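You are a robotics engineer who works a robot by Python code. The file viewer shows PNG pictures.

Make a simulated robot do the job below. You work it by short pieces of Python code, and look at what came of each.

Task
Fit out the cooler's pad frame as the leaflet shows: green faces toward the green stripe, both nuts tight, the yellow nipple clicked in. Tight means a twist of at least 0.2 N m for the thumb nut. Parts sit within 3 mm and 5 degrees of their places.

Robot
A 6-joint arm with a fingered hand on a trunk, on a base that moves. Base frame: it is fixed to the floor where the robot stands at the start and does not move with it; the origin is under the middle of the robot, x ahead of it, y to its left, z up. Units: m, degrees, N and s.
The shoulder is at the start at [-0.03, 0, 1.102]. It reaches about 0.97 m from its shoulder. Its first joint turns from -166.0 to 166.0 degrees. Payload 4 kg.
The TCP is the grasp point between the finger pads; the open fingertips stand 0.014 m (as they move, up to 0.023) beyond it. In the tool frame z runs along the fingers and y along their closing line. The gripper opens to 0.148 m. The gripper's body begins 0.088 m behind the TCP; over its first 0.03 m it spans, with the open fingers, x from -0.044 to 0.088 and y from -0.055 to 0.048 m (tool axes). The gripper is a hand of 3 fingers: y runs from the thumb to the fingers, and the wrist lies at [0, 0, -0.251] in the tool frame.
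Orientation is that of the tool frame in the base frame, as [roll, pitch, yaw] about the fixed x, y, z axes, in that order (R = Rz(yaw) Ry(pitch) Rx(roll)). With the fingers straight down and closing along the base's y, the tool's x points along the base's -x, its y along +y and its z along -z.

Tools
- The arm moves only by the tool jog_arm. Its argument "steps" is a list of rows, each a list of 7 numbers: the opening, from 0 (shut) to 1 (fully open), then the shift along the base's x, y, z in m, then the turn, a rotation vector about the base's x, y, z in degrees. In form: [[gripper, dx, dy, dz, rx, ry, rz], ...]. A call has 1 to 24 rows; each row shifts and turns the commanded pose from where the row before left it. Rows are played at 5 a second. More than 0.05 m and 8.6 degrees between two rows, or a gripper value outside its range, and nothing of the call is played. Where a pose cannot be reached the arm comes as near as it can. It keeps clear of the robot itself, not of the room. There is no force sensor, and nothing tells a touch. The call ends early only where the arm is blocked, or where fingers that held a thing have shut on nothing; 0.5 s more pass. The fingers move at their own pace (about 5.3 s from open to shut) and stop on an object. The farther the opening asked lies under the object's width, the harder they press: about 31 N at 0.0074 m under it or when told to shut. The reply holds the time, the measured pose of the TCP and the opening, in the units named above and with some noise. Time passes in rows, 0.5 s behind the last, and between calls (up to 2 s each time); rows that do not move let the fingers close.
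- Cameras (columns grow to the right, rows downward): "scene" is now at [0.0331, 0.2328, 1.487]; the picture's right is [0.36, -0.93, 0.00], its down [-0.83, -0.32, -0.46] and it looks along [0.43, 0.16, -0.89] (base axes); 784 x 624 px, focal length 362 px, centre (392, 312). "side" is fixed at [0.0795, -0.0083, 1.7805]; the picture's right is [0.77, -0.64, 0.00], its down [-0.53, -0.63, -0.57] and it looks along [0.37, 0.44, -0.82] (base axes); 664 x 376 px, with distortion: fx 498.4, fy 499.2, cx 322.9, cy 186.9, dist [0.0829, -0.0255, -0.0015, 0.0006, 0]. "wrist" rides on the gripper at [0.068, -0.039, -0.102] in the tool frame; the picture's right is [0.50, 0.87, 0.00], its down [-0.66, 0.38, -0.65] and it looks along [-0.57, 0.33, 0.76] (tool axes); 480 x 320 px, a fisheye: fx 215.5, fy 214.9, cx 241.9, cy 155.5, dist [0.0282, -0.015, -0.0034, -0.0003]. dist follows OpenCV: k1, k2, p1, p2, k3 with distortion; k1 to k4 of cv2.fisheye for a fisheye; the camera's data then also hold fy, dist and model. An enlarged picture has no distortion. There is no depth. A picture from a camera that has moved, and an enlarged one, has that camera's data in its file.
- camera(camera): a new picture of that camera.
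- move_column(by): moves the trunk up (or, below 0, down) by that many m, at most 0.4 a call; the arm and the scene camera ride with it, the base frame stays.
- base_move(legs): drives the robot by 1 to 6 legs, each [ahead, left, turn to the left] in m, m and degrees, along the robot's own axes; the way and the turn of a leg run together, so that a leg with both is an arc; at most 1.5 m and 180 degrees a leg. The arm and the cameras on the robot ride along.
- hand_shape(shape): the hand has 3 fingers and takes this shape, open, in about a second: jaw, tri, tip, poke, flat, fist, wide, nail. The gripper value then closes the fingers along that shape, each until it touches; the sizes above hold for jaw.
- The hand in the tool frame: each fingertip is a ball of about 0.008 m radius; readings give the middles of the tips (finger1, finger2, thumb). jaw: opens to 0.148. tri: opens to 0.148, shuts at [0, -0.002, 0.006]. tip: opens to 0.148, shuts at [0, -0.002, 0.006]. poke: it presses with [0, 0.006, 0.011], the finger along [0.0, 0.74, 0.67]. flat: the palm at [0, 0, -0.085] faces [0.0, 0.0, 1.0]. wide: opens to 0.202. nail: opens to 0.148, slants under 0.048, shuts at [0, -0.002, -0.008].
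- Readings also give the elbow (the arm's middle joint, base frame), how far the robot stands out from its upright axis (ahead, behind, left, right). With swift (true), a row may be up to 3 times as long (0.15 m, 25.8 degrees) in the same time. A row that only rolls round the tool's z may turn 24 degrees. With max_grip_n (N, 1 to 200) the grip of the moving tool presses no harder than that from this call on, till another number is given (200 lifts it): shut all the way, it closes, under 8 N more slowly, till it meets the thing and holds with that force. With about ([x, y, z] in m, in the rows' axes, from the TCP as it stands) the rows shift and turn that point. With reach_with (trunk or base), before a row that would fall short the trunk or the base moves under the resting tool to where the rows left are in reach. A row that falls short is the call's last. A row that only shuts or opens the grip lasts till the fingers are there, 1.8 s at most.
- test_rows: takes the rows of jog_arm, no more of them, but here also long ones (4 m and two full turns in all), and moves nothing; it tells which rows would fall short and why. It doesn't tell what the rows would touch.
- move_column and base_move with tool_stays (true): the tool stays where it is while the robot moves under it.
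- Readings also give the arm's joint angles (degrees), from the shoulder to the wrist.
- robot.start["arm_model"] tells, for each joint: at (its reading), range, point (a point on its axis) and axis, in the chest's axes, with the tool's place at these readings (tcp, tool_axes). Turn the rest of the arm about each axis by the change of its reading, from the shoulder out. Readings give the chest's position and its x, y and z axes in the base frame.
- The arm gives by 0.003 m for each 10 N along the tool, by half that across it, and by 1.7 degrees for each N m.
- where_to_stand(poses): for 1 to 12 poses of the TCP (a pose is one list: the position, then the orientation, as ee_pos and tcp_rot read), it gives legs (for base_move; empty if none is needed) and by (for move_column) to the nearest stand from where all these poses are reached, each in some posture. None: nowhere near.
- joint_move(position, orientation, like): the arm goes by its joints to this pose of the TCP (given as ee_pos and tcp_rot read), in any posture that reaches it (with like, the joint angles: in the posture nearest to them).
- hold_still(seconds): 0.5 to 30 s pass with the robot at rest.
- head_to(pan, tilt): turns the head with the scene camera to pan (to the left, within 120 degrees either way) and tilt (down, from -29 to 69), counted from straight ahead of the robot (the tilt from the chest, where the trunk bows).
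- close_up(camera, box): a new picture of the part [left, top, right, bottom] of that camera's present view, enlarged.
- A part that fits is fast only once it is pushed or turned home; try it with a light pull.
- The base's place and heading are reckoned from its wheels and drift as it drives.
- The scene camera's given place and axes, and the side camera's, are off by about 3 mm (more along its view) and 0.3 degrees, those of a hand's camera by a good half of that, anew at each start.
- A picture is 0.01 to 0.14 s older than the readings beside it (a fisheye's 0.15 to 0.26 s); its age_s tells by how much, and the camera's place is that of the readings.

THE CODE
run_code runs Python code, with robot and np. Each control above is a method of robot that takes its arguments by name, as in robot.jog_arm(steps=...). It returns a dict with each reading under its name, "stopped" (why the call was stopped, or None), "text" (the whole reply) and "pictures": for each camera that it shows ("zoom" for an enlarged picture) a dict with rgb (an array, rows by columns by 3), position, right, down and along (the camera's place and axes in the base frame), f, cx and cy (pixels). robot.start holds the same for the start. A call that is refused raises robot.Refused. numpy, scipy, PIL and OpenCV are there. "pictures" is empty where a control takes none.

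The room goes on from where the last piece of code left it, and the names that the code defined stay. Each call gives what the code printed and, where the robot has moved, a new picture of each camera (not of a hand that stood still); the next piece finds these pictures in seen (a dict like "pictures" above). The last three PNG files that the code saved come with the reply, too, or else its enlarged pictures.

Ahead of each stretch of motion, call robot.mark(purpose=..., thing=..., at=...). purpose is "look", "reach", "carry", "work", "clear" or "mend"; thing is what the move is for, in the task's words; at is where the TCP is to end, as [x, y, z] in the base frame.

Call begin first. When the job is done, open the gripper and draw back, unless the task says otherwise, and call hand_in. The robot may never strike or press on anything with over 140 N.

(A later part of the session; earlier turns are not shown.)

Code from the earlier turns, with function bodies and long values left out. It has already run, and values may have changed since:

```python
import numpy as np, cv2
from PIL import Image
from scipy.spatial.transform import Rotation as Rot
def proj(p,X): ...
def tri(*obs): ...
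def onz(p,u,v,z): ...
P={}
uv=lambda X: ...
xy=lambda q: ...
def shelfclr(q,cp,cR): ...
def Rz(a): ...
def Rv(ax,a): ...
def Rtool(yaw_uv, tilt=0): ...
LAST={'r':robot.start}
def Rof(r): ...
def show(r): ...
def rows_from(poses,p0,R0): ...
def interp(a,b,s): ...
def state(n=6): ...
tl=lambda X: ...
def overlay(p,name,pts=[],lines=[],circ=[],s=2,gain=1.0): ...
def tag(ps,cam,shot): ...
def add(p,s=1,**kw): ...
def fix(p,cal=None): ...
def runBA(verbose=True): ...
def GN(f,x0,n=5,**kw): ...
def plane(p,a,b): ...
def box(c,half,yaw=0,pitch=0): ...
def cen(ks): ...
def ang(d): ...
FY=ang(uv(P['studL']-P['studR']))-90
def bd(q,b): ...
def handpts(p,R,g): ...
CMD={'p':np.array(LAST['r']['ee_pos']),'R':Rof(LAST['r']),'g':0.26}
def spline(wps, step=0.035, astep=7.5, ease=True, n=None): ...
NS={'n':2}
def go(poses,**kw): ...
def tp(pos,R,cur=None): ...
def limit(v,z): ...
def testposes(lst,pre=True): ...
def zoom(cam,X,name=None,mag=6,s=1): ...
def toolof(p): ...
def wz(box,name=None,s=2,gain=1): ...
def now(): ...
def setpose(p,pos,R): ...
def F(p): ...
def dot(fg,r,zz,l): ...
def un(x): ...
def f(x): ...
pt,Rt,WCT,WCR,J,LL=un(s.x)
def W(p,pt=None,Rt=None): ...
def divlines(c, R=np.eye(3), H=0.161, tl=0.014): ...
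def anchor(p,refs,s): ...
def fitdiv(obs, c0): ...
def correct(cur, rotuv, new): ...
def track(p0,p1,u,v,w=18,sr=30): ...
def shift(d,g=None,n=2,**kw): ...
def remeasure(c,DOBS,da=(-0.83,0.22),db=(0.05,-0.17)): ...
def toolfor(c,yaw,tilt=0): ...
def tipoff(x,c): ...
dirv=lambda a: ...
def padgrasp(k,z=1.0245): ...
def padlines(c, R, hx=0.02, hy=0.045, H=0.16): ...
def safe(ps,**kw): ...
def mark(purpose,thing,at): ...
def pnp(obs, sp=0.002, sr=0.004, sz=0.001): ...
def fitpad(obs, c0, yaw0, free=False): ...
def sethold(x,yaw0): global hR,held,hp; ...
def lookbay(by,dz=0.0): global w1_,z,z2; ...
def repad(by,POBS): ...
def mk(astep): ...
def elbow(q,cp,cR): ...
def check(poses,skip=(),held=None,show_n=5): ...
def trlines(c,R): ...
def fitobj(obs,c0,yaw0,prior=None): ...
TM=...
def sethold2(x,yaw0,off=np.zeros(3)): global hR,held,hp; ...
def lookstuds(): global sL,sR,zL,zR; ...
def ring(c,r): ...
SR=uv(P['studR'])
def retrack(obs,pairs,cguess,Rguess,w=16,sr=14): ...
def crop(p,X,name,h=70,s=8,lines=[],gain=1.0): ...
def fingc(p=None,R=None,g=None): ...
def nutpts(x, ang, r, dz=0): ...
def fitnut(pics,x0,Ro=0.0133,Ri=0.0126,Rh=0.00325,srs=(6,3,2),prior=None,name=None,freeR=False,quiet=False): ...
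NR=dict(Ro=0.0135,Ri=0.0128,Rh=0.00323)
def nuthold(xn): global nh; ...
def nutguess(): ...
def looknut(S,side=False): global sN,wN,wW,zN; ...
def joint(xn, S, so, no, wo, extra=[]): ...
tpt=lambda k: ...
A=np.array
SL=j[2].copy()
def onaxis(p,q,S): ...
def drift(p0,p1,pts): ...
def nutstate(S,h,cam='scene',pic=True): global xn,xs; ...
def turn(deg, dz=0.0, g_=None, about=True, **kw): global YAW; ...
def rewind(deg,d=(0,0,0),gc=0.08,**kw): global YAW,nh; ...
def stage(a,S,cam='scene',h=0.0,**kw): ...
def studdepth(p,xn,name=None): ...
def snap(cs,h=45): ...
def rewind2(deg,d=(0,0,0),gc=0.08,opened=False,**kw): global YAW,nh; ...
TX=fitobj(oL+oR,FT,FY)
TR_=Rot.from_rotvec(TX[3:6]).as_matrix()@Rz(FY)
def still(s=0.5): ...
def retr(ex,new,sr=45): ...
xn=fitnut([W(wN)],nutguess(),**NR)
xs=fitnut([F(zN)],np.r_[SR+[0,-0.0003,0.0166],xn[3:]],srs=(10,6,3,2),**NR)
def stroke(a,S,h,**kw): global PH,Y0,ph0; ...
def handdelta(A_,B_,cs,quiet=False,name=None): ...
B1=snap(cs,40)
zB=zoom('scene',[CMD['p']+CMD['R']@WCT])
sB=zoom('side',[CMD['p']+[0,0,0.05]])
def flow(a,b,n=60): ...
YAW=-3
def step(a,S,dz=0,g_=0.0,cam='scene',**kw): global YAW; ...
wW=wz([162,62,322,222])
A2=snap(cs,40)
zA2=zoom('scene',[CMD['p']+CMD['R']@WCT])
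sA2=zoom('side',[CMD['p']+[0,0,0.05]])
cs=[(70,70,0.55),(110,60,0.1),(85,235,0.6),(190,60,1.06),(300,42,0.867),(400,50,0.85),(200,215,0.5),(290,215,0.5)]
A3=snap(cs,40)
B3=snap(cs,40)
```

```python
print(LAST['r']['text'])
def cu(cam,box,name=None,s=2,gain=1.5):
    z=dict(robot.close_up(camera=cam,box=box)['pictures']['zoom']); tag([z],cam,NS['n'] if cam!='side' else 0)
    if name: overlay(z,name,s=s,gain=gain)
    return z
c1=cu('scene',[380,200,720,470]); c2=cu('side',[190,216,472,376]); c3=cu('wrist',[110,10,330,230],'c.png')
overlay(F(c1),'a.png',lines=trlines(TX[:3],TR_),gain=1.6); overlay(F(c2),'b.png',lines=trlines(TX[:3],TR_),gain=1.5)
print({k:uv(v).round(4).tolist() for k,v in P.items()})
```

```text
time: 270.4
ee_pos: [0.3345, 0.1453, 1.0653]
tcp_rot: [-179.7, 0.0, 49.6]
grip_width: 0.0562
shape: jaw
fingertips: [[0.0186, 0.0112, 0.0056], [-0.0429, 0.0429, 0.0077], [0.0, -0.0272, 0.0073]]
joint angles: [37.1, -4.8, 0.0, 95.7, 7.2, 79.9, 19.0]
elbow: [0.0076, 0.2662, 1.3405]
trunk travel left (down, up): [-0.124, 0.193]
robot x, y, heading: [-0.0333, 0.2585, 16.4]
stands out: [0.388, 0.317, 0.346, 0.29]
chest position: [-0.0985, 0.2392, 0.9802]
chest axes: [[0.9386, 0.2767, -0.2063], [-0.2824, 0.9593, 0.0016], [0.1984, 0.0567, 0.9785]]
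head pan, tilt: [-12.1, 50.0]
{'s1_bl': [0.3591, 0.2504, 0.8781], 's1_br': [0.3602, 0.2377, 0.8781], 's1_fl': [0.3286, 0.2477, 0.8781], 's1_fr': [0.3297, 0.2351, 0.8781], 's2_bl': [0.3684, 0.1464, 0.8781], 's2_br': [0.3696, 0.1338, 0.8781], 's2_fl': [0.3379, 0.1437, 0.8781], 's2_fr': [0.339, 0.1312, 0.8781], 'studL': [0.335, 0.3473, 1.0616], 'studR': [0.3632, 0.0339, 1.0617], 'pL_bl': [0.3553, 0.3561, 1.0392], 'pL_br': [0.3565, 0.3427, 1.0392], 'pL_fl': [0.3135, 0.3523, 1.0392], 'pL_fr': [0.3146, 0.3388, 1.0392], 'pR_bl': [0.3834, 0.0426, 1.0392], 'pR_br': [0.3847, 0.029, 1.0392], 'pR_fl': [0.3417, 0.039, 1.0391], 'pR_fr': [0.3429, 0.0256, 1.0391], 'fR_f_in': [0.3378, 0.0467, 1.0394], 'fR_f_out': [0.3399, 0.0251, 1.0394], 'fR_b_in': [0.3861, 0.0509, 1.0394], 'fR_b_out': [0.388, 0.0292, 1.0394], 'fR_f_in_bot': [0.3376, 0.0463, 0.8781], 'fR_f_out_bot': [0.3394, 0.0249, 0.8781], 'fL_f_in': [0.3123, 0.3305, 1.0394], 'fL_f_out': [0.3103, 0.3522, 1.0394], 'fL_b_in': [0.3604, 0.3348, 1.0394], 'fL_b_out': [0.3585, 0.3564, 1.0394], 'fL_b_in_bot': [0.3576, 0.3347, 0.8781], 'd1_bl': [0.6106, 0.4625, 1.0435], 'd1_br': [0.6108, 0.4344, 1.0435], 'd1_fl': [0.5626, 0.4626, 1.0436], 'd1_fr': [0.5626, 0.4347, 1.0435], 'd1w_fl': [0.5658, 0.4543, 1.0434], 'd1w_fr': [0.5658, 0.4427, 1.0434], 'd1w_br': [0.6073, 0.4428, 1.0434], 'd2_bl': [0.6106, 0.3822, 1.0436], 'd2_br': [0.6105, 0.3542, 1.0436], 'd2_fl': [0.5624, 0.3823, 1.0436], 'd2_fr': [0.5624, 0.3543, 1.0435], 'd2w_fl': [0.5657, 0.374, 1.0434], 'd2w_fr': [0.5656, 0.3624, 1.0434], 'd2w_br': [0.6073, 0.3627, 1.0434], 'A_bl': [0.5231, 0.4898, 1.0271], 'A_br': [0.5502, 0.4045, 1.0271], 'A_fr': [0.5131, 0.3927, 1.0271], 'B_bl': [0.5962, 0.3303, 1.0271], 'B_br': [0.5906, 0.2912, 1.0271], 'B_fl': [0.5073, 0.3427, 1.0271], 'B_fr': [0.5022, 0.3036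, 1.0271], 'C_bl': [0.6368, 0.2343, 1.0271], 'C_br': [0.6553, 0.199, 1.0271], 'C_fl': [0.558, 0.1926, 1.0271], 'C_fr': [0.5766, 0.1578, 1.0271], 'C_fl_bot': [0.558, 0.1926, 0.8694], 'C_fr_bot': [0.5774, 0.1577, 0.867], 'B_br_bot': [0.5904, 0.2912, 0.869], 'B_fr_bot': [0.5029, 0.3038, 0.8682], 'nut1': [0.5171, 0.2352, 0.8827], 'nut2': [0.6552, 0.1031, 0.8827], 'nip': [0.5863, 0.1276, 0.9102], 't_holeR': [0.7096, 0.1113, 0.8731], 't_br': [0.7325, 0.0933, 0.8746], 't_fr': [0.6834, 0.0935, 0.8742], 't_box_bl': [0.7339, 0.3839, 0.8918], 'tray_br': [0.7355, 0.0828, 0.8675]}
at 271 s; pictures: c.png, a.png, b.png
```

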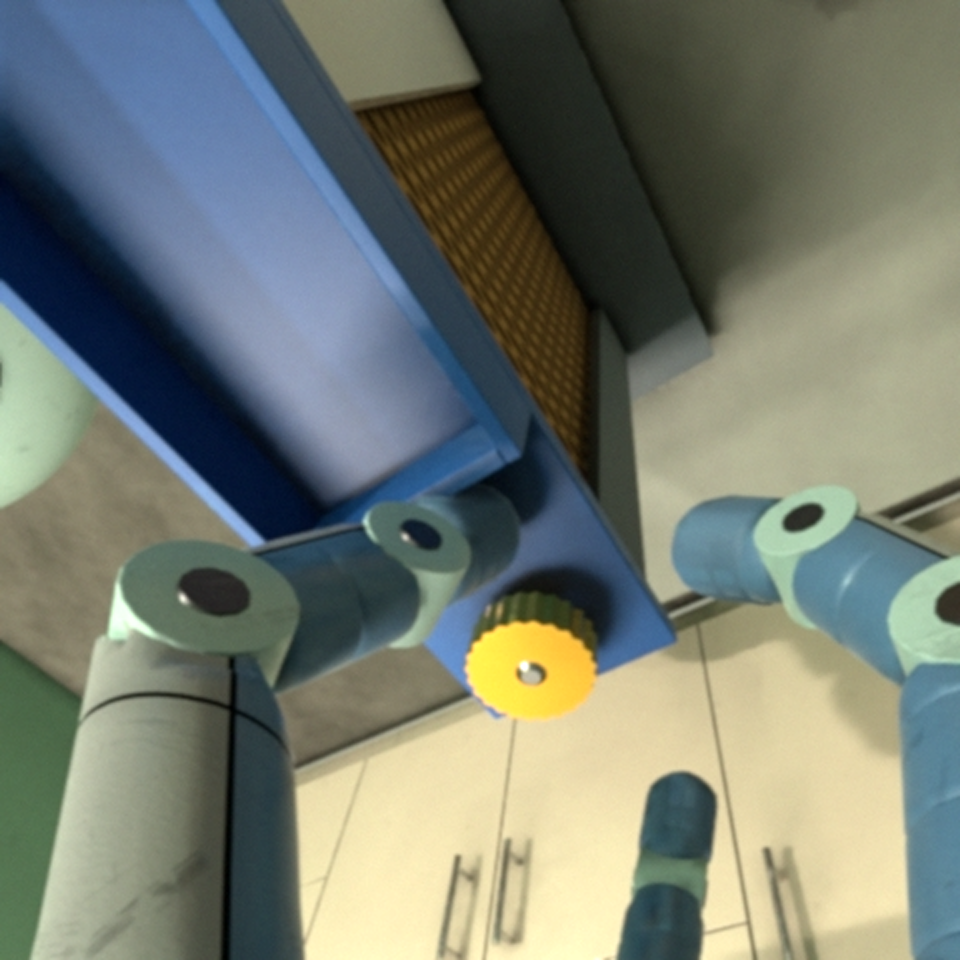

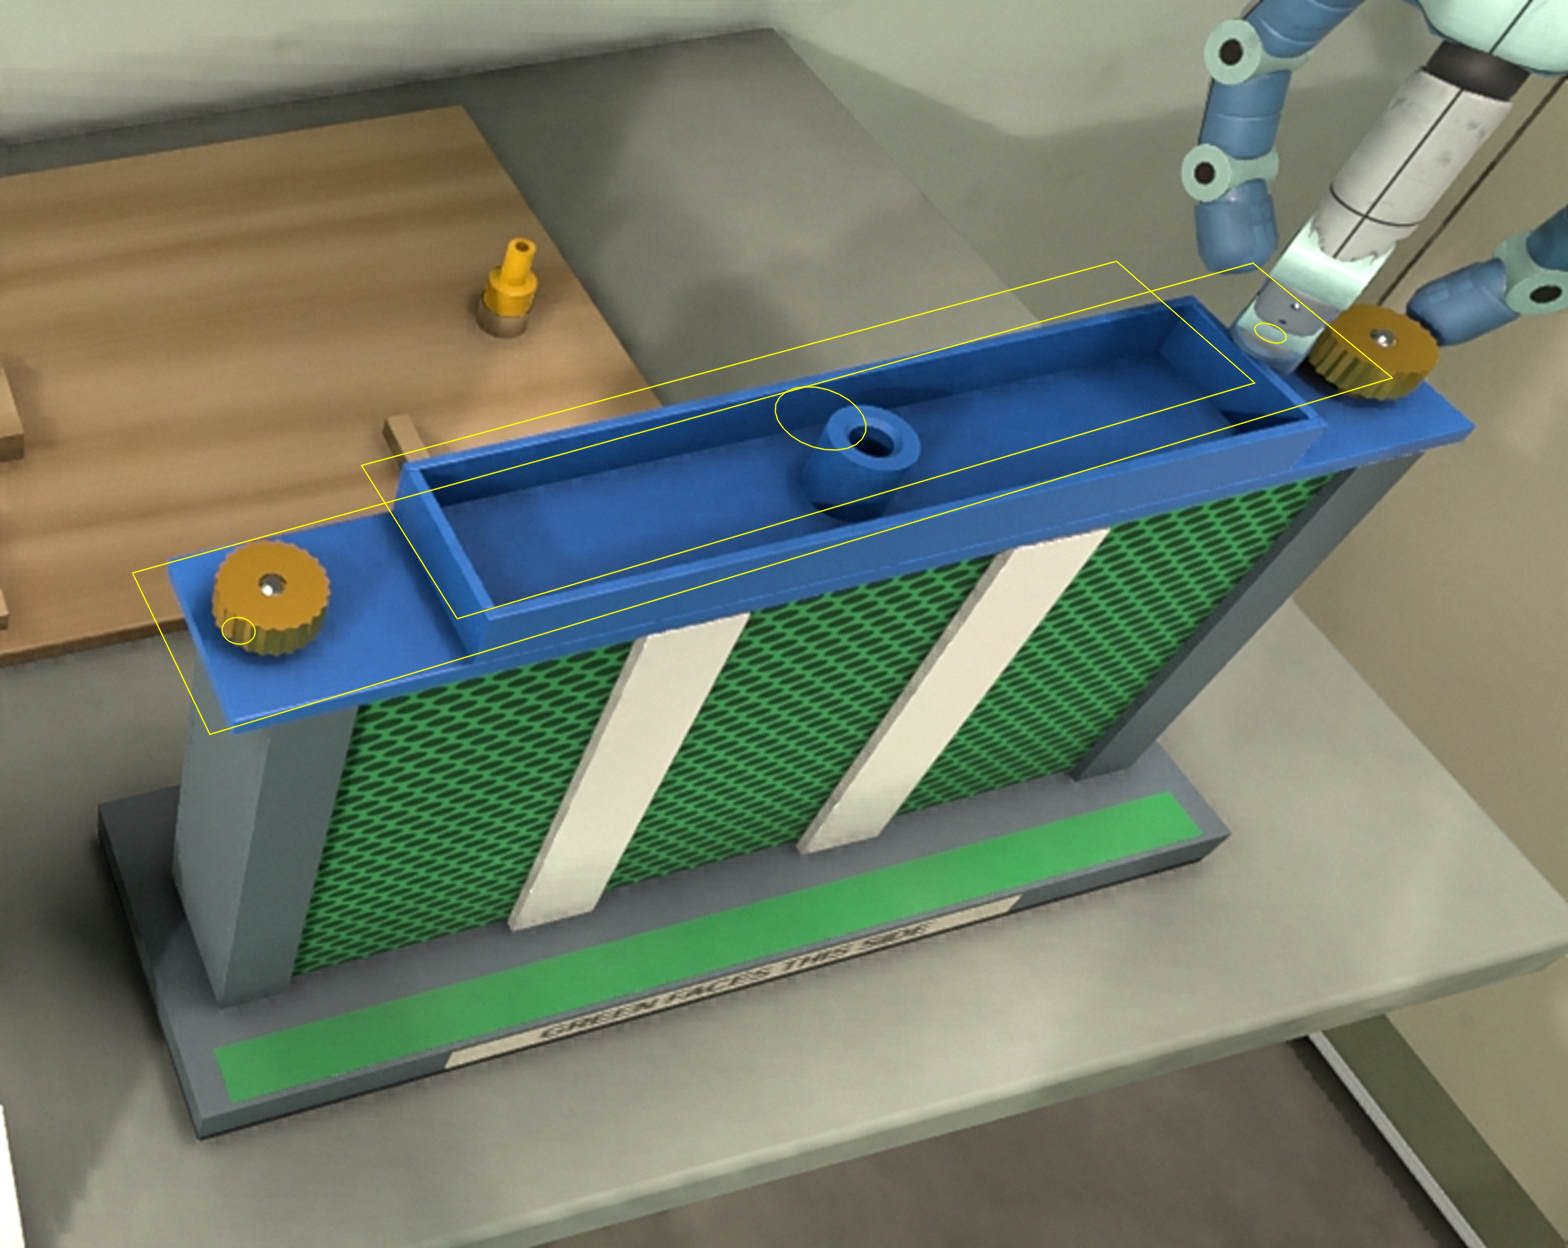

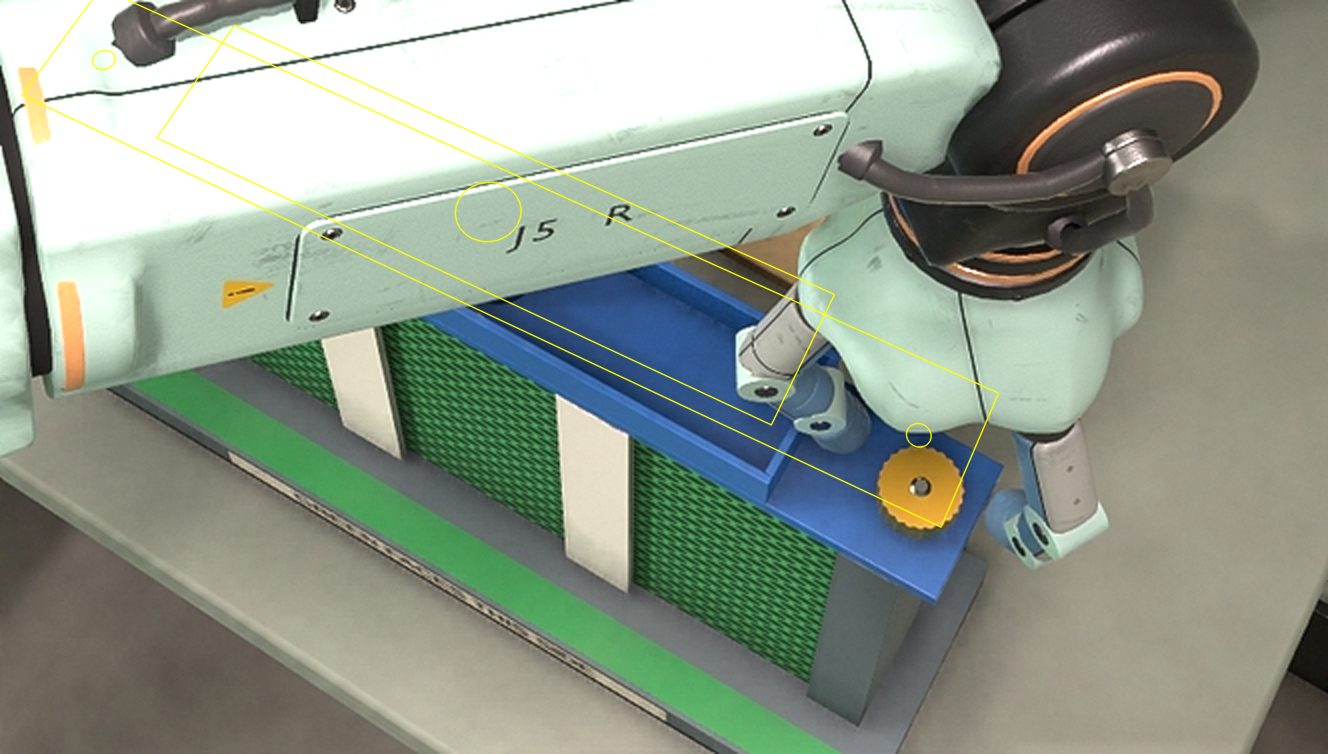

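```python
TX0,TR0=TX.copy(),TR_.copy()
loc=lambda X:tuple(TR0.T@(A(X)-TX0[:3]))
TM.update(studL=loc(SL),studR=loc(SR),rib=loc((0.3378,0.0467,0.8781)),rob=loc((0.3398,0.0251,0.8781)),lib=loc((0.3123,0.3305,0.8781)),lob=loc((0.3103,0.3522,0.8781)))
o=[(F(c1),2,TM[k],*q) for k,q in dict(ebl=(168,562),efl=(235,722),bbl=(404,462),bfl=(488,619),bbr=(1190,295),bfr=(1326,425),efr=(1474,425),boss=(873,438),studL=(273,583),studR=(1384,337),rib=(1080,778),rob=(1130,767),lib=(290,989),lob=(222,1005)).items()]
o+=[(F(c2),2,TM[k],*q) for k,q in dict(bfr=(767,485),efr=(936,597),ebr=(1004,467),studR=(921,486),rib=(808,694),rob=(858,726)).items()]
x6=fitobj(o,TX0[:3],FY); R6=Rot.from_rotvec(x6[3:6]).as_matrix()@Rz(FY)
print('nipple',proj(F(c1),P['nip'])*2,'tray',proj(F(c1),P['tray_br'])*2)
print(x6[:3]+R6@TM['studL'],x6[:3]+R6@TM['studR'])
overlay(F(c1),'a.png',lines=trlines(x6[:3],R6),gain=1.6)
```

```text
rms 0.78 off mm [-8.53 -9.81 -1.52] rot [-0.28  0.11 -3.96]
nipple [[525.5456 246.6821]] tray [[465.2283 105.137 ]]
[0.3376 0.3384 1.0592] [0.3439 0.0237 1.0609]
at 271 s; pictures: a.png
```

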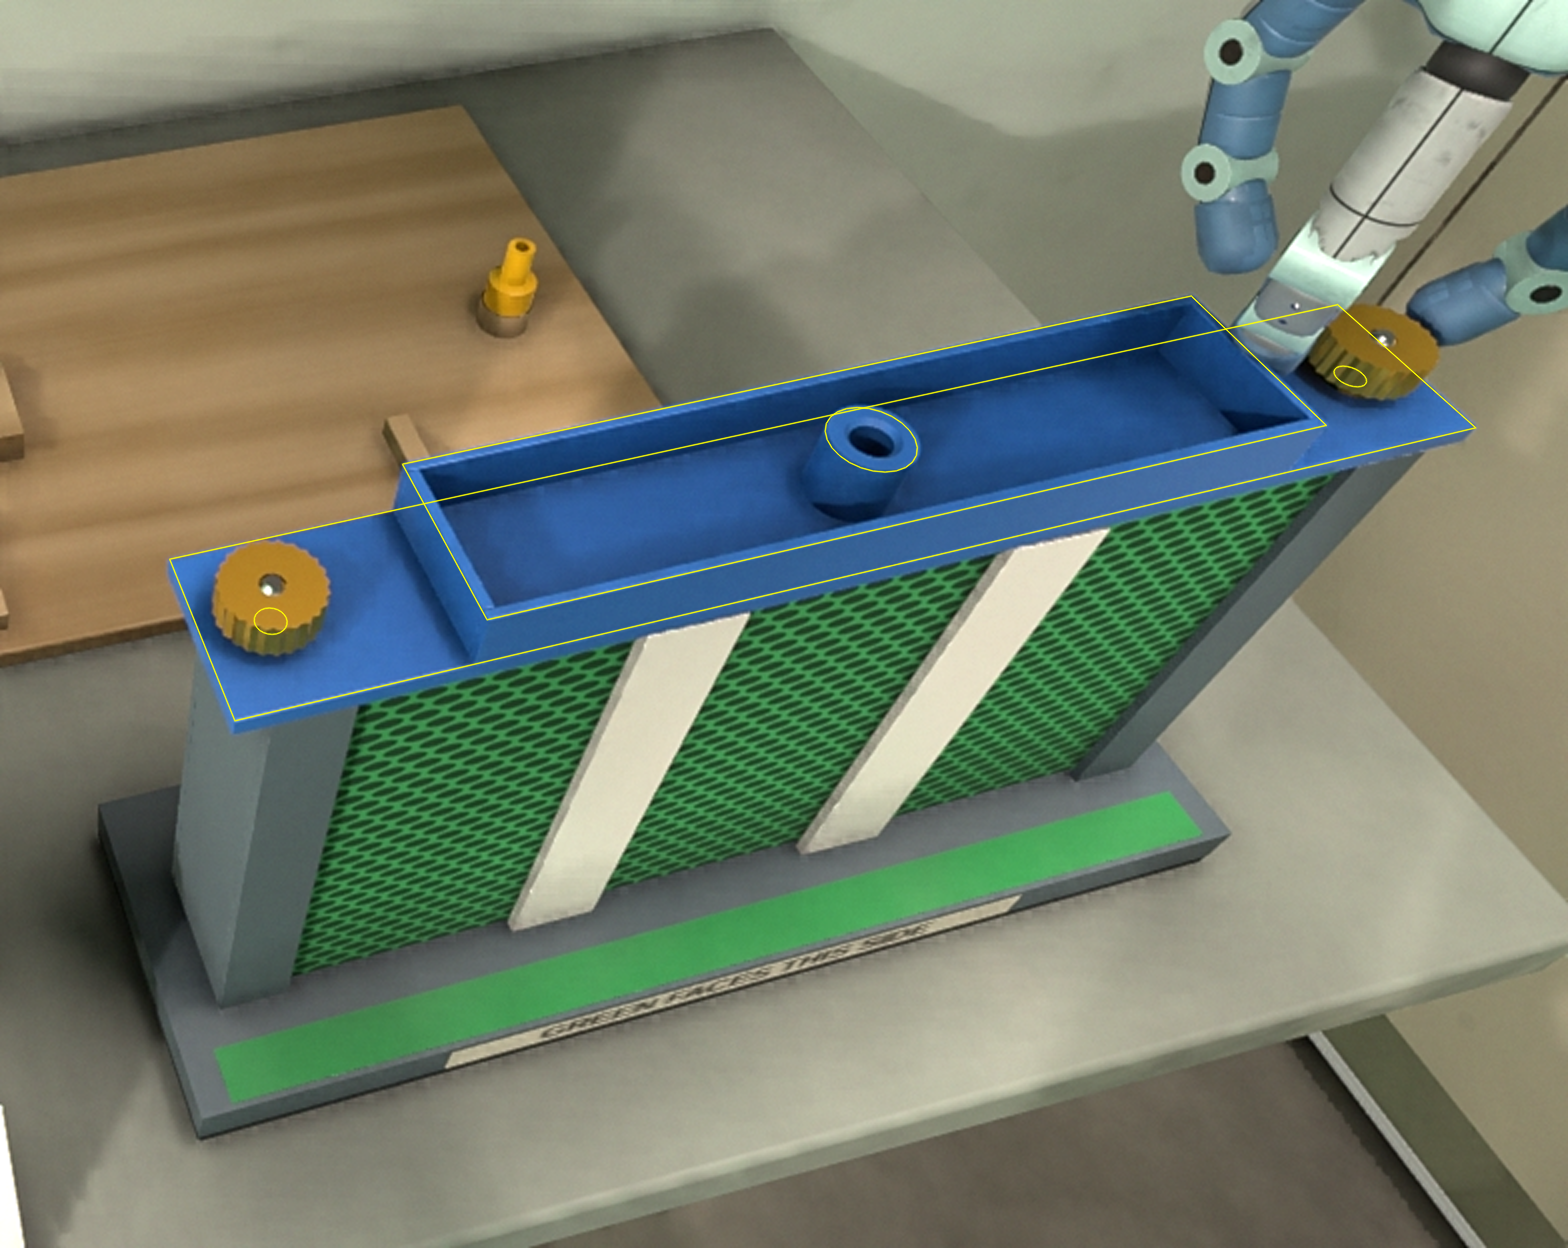

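```python
CMD.update(p=A([0.3328,0.1501,1.0676]),R=Rot.from_euler('xyz',[180,0.1,49.8],degrees=True).as_matrix()); YAW=49.8-108.23
mark('mend','thumb nut',uv(CMD['p'])+[0,0,0.03])
go([(CMD['p']+[0,0,0.018],CMD['R'],0.25),(CMD['p']+[0,0,0.03],CMD['R'],0.25)]); still(0.8)
c1=cu('scene',[380,200,720,470]); c2=cu('side',[190,216,472,376]); c3=cu('wrist',[110,10,330,230],'c.png')
overlay(F(c1),'a.png',lines=trlines(x6[:3],R6),pts=[P['nip'],P['tray_br']],gain=1.6); overlay(F(c2),'b.png',lines=trlines(x6[:3],R6),gain=1.5)
```

```text
t 272.1 stopped None uvz [0.3609 0.0378 1.0935] rot [-179.9, 0.0, 49.9] w 0.0378 q [37.6, -5.4, 0.0, 92.2, 7.3, 83.9, 18.8] 
 tips [[0.0231, 0.0142, 0.0064], [-0.0229, 0.0127, 0.0054], [0.0, -0.0272, 0.0068]]
 err mm [-2.1 -0.7 -4.1] deg [ 0.14 -0.03  0.1 ] chest [-0.0983, 0.2399, 0.9799]
t 272.9 stopped None uvz [0.361  0.0379 1.0935] rot [-179.9, 0.0, 49.9] w 0.0378 q [37.6, -5.4, 0.0, 92.2, 7.3, 83.9, 18.8] 
 tips [[0.0231, 0.0142, 0.0064], [-0.0229, 0.0127, 0.0054], [0.0, -0.0272, 0.0068]]
at 273 s; pictures: scene, wrist, side, c.png, a.png, b.png
```

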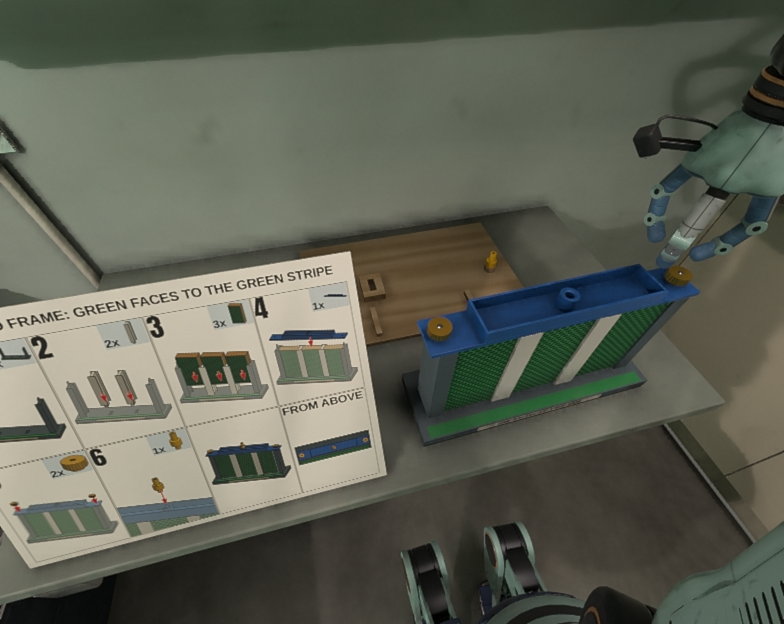

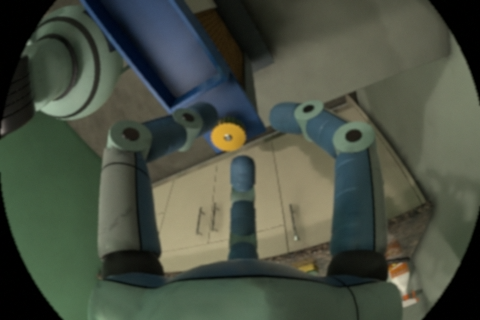

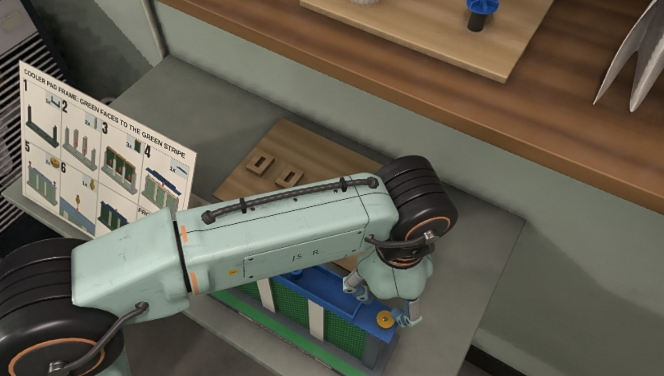

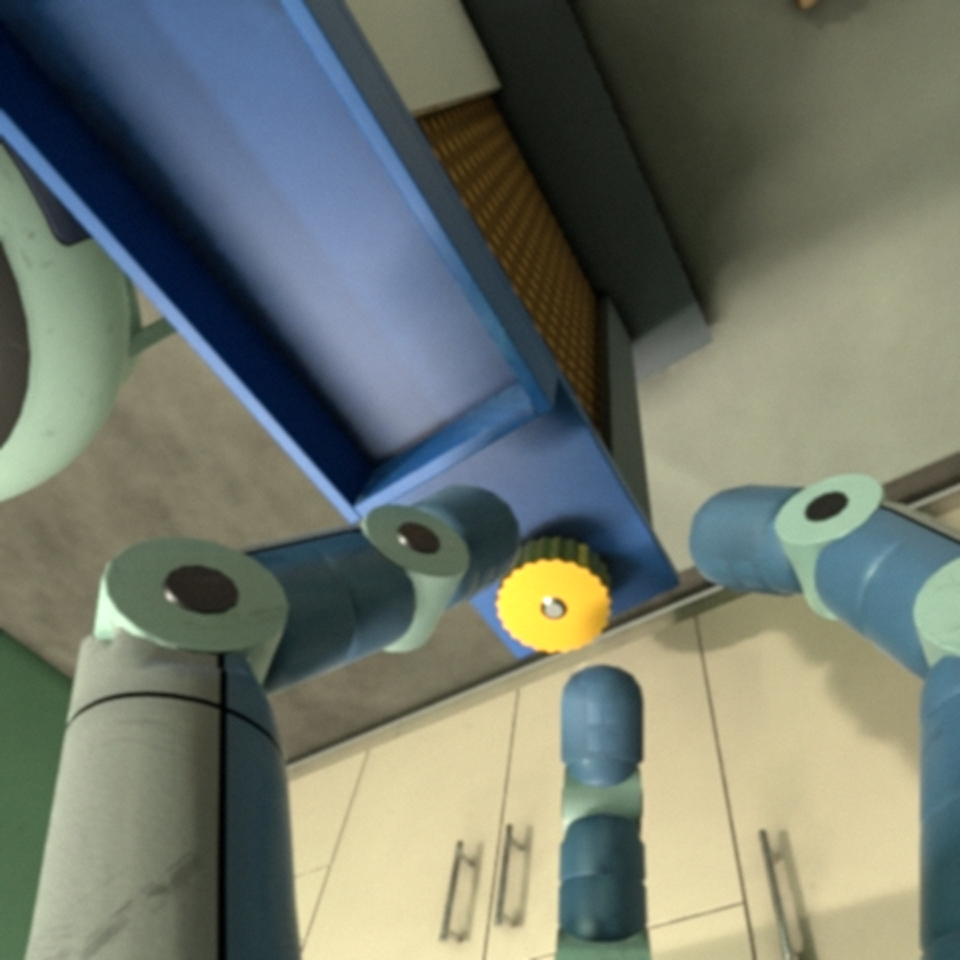

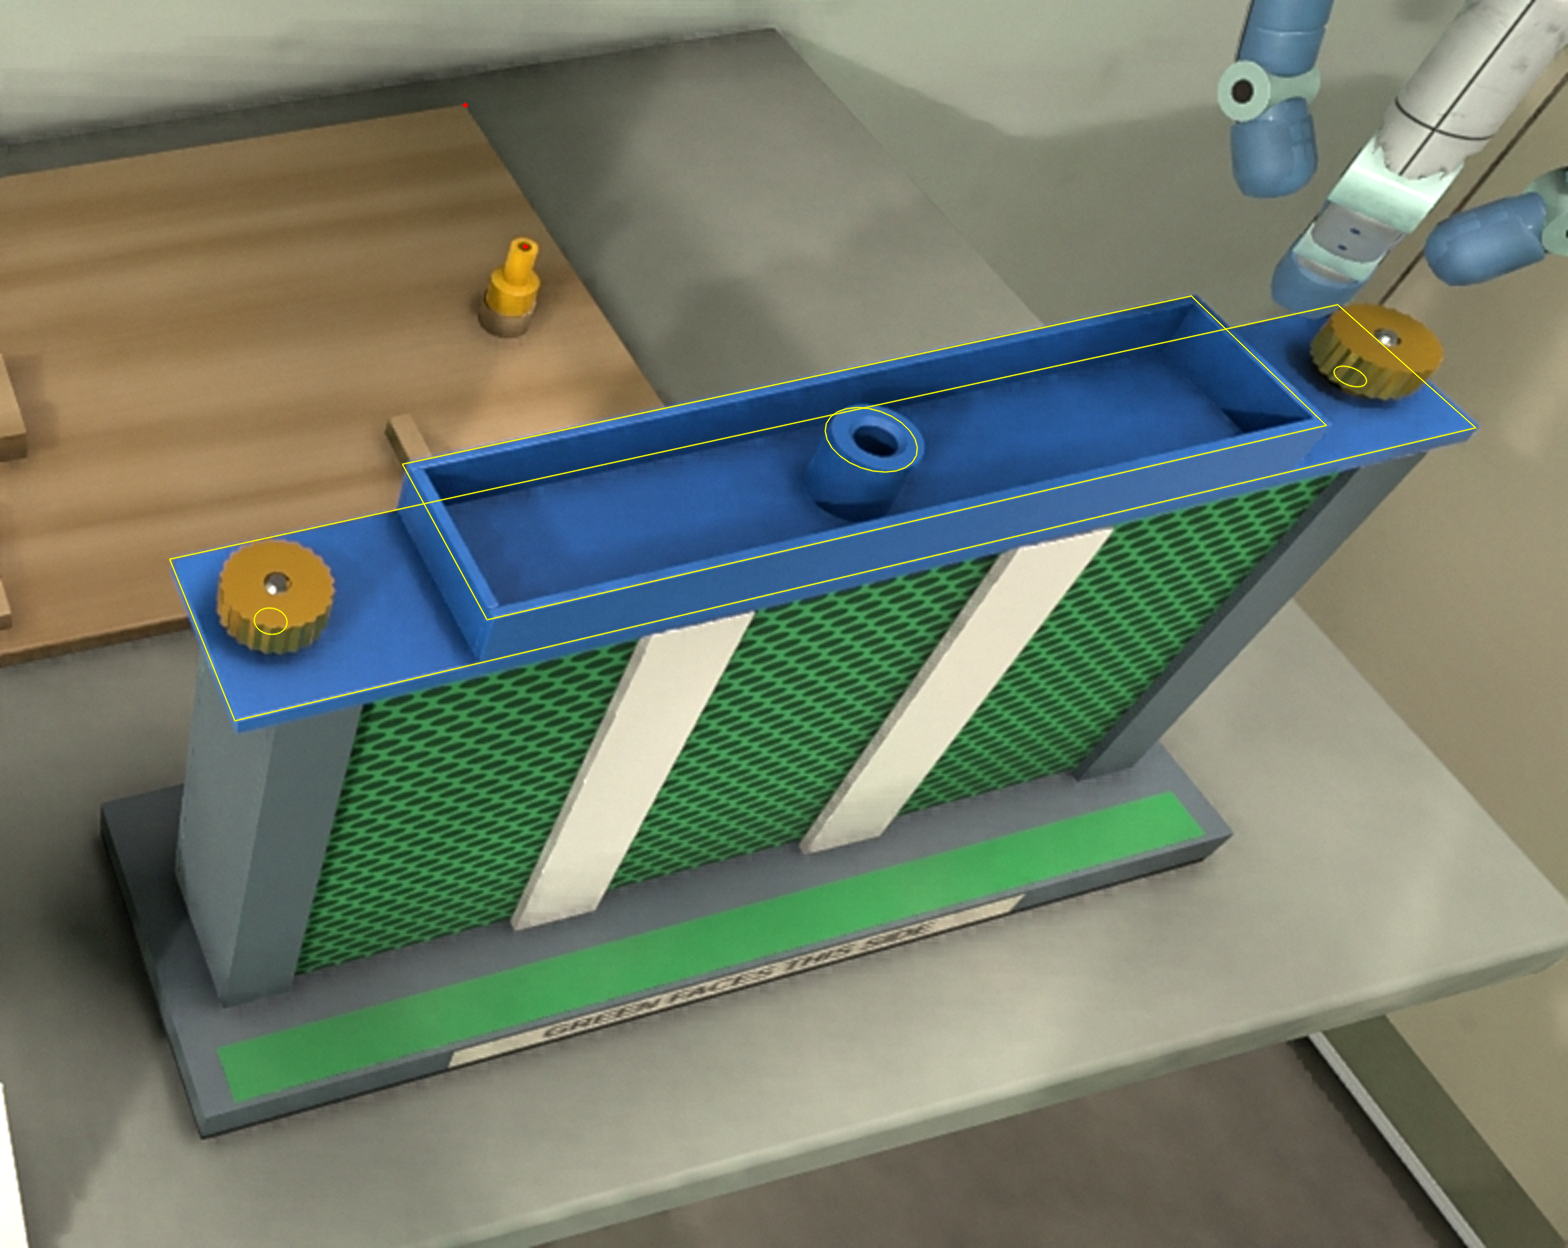

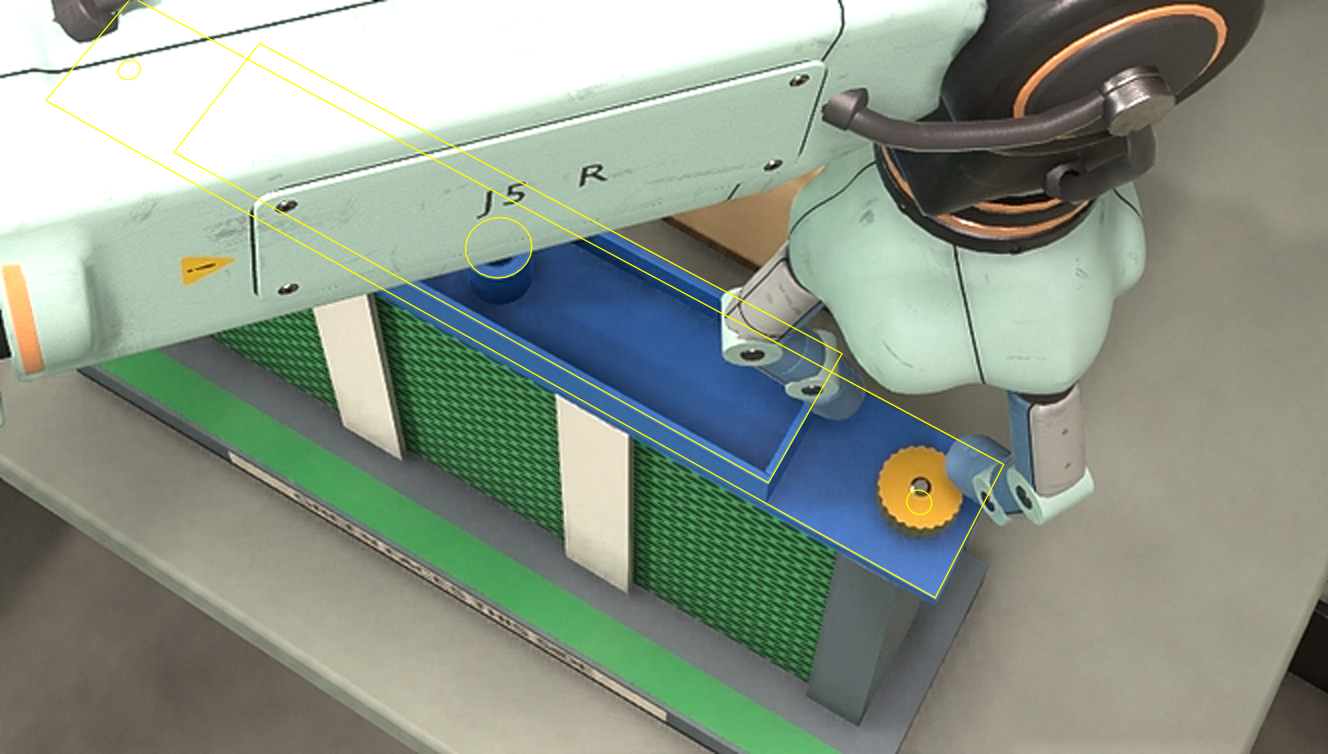

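```python
SLn=x6[:3]+R6@TM['studL']; SRn=x6[:3]+R6@TM['studR']; SLn[2]=SL[2]; SRn[2]=SR[2]
zL=zoom('scene',[xy(SLn)+[0,-0.01,0.005]]); zR=zoom('scene',[xy(SRn)+[0,0.01,0.005]]); sR=zoom('side',[xy(SRn)+[0,0.01,0.005]]); zC=zoom('scene',[xy(x6[:3]+[0,0,.026])])
overlay(F(zL),'a.png',gain=1.6); overlay(F(zR),'b.png',gain=1.6); overlay(F(sR),'c.png',gain=1.4)
wN=wz([188,97,268,177])
```

```text
at 273 s; pictures: a.png, b.png, c.png
```

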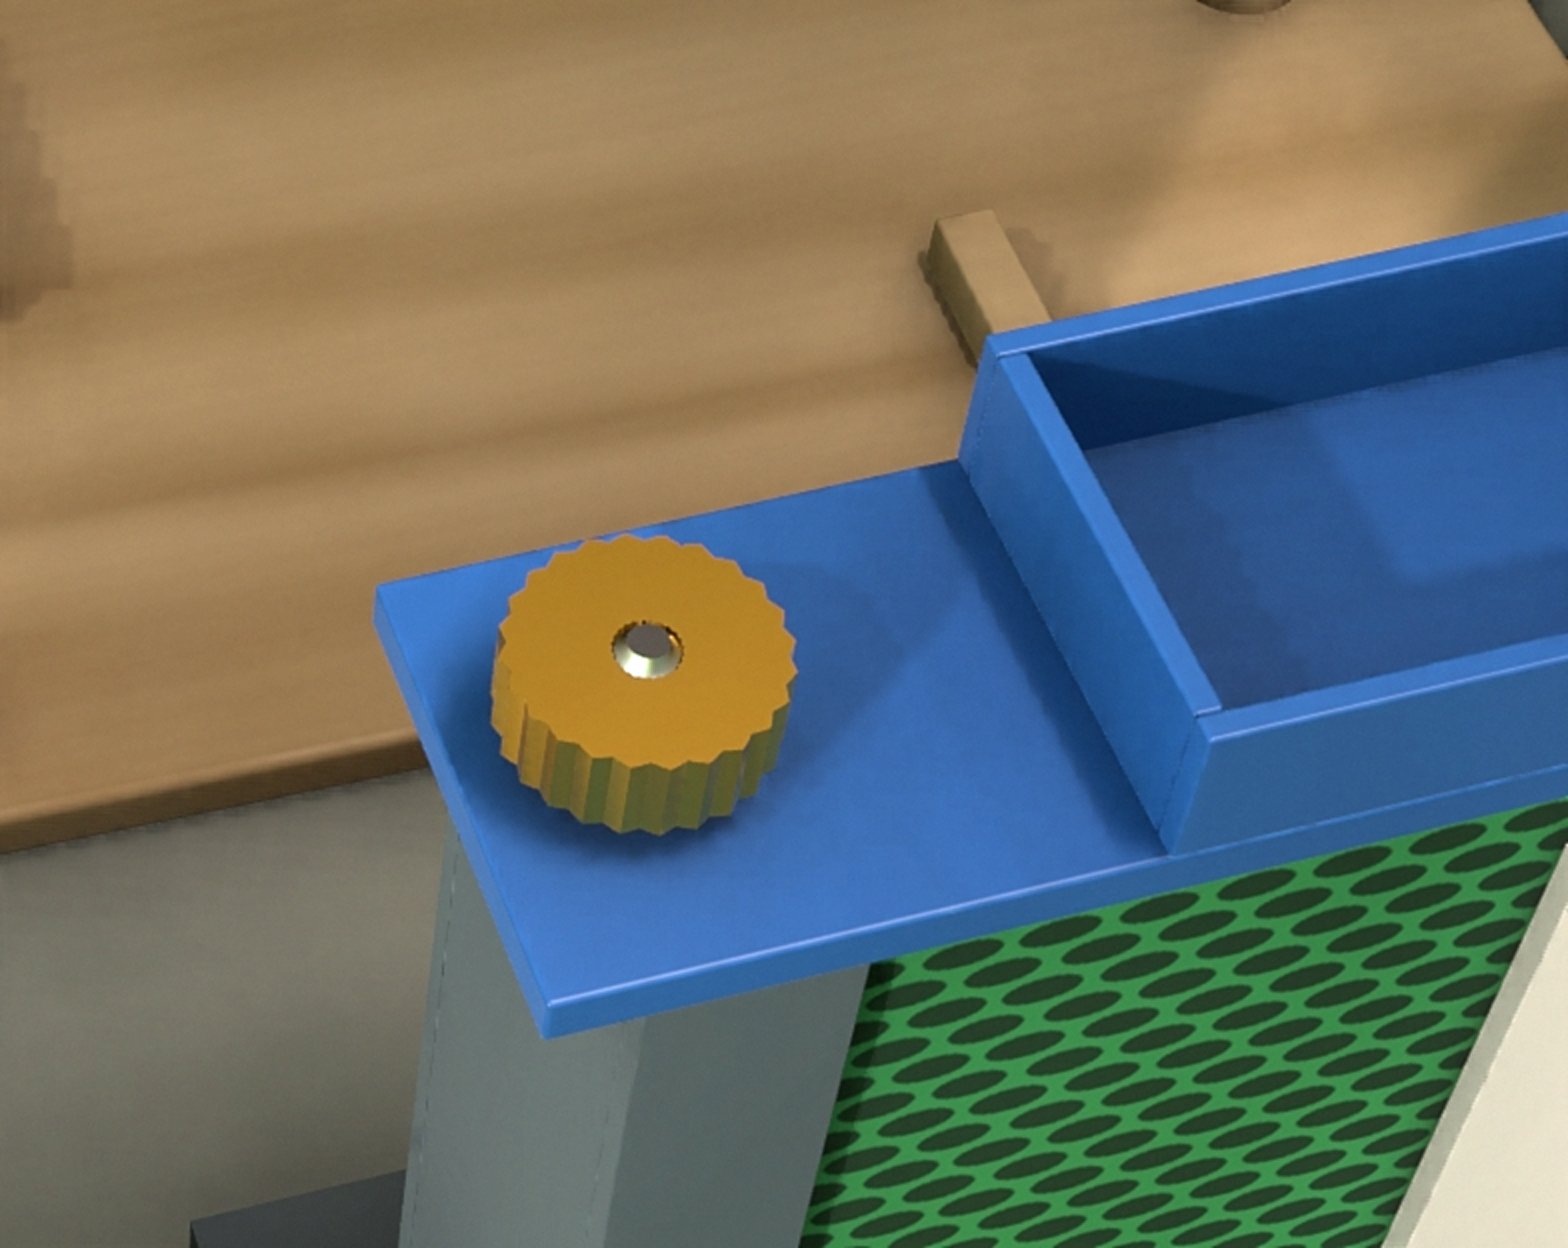

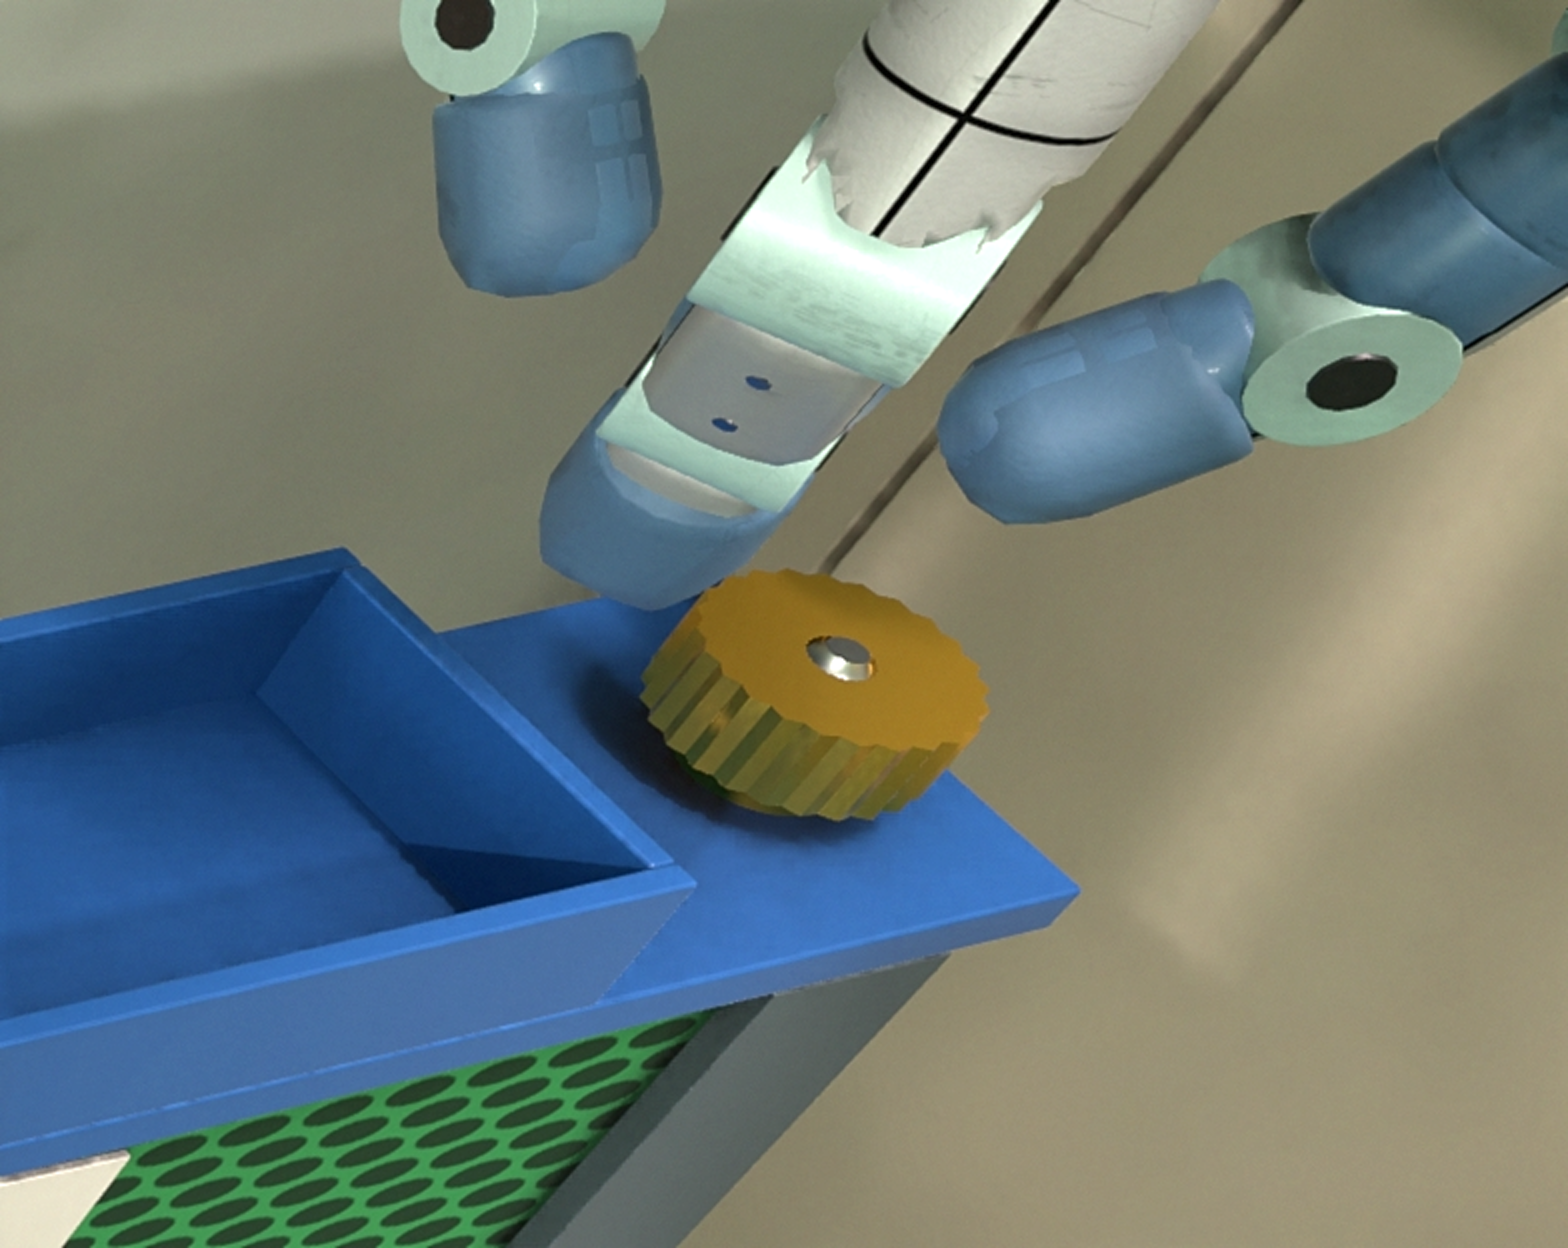

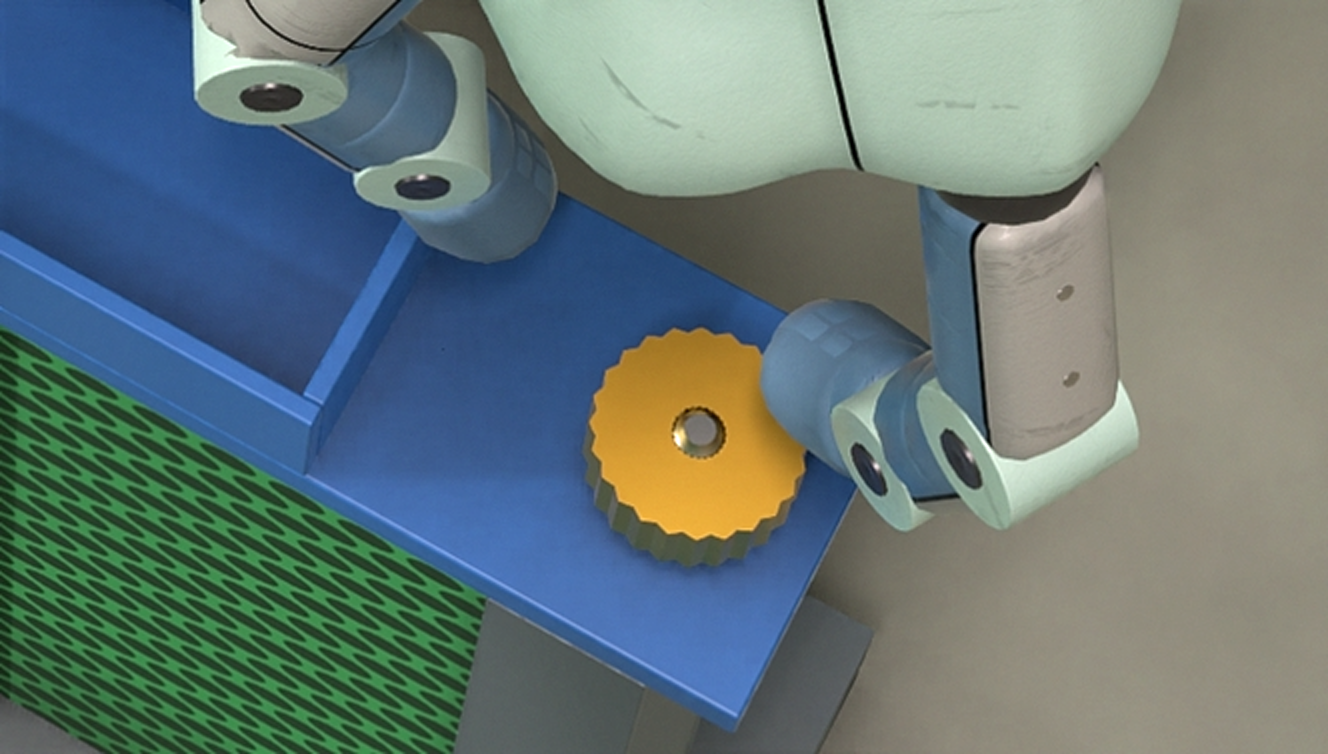

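```python
o=[(F(zL),2,TM[k],*q) for k,q in dict(ebl=(377,586),efl=(550,1005),bbl=(988,335),bfl=(1211,741),studL=(648,639)).items()]
o+=[(F(zR),2,TM[k],*q) for k,q in dict(bbr=(345,548),bfr=(696,884),efr=(1081,890),studR=(846,650)).items()]
o+=[(F(sR),2,TM[k],*q) for k,q in dict(bfr=(311,425),efr=(738,717),studR=(700,429)).items()]
x7=fitobj(o,TX0[:3],FY); R7=Rot.from_rotvec(x7[3:6]).as_matrix()@Rz(FY); FY2=FY+np.degrees(x7[5]); print('yaw',FY2)
print(x7[:3]+R7@TM['studL'],x7[:3]+R7@TM['studR'],x7[:3]+R7@TM['boss'], uv(tri((F(zR),423,325),(F(sR),350,214.5))[0]), uv(onz(F(zL),324,319.5,SL[2])))
def fitat(p,c,tooth,z,name=None):
    X=uv(onz(p,c[0]/2,c[1]/2,z)); a=uv(onz(p,tooth[0]/2,tooth[1]/2,z))-X
    return fitnut([p],np.r_[X,0,0,np.arctan2(a[1],a[0])],prior=lambda x:[(x[2]-z)/0.002],name=name,**NR)
xl=fitat(F(zL),(648,649),(655,766),1.0602); xr=fitat(F(zR),(840,659),(835,737),1.0604); xr2=fitat(F(sR),(699,433),(700,327),1.0604,'a.png')
print('left rel frame',(np.degrees(xl[5])-FY2)%15,'before',(173.1-FY)%15); print('right rel frame',(np.degrees(xr[5])-FY2)%15,(np.degrees(xr2[5])-FY2)%15,'before',(152.3-FY)%15)
pw=W(wN); X=uv(onz(pw,240,240,1.0645)); xw=fitnut([pw],np.r_[X,0,0,xr2[5]],srs=(14,8,4,2),name='c.png',**NR); studdepth(pw,xw,'b.png')
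```

```text
rms 0.89 off mm [-9.71 -9.93  0.28] rot [ 0.12  0.25 -3.71]
yaw 1.4259016002407705
[0.3357 0.3381 1.0621] [0.3434 0.0234 1.0616] [0.3401 0.1799 1.0654] [0.3434 0.0234 1.0614] [0.3367 0.3382 1.0614]
nut [0.3358 0.3385 1.0611] rel CMD mm [-27.27 300.05 -36.48] tilt [-0.44  0.18] phase 169.91 R [13.5  12.83  3.23] n [52]
nut [0.3429 0.0241 1.0609] rel CMD mm [-20.16 -14.42 -36.68] tilt [0.03 0.12] phase 131.05 R [13.5  12.81  3.27] n [50]
nut [0.343  0.0233 1.061 ] rel CMD mm [-20.08 -15.15 -36.62] tilt [ 0.59 -0.43] phase 26.03 R [13.5  12.83  3.28] n [64]
left rel frame 3.4861119904694533 before 2.9607236634770686
right rel frame 9.62704299714801 9.606373001959177 before 12.160723663477086
nut [0.3439 0.0275 1.0674] rel CMD mm [-19.14 -11.   -30.21] tilt [-0.22  0.18] phase 25.9 R [13.5 12.8  3.2] n [72]
stud depth mm -1.16 score 45.7
at 273 s; pictures: a.png, c.png, b.png
```

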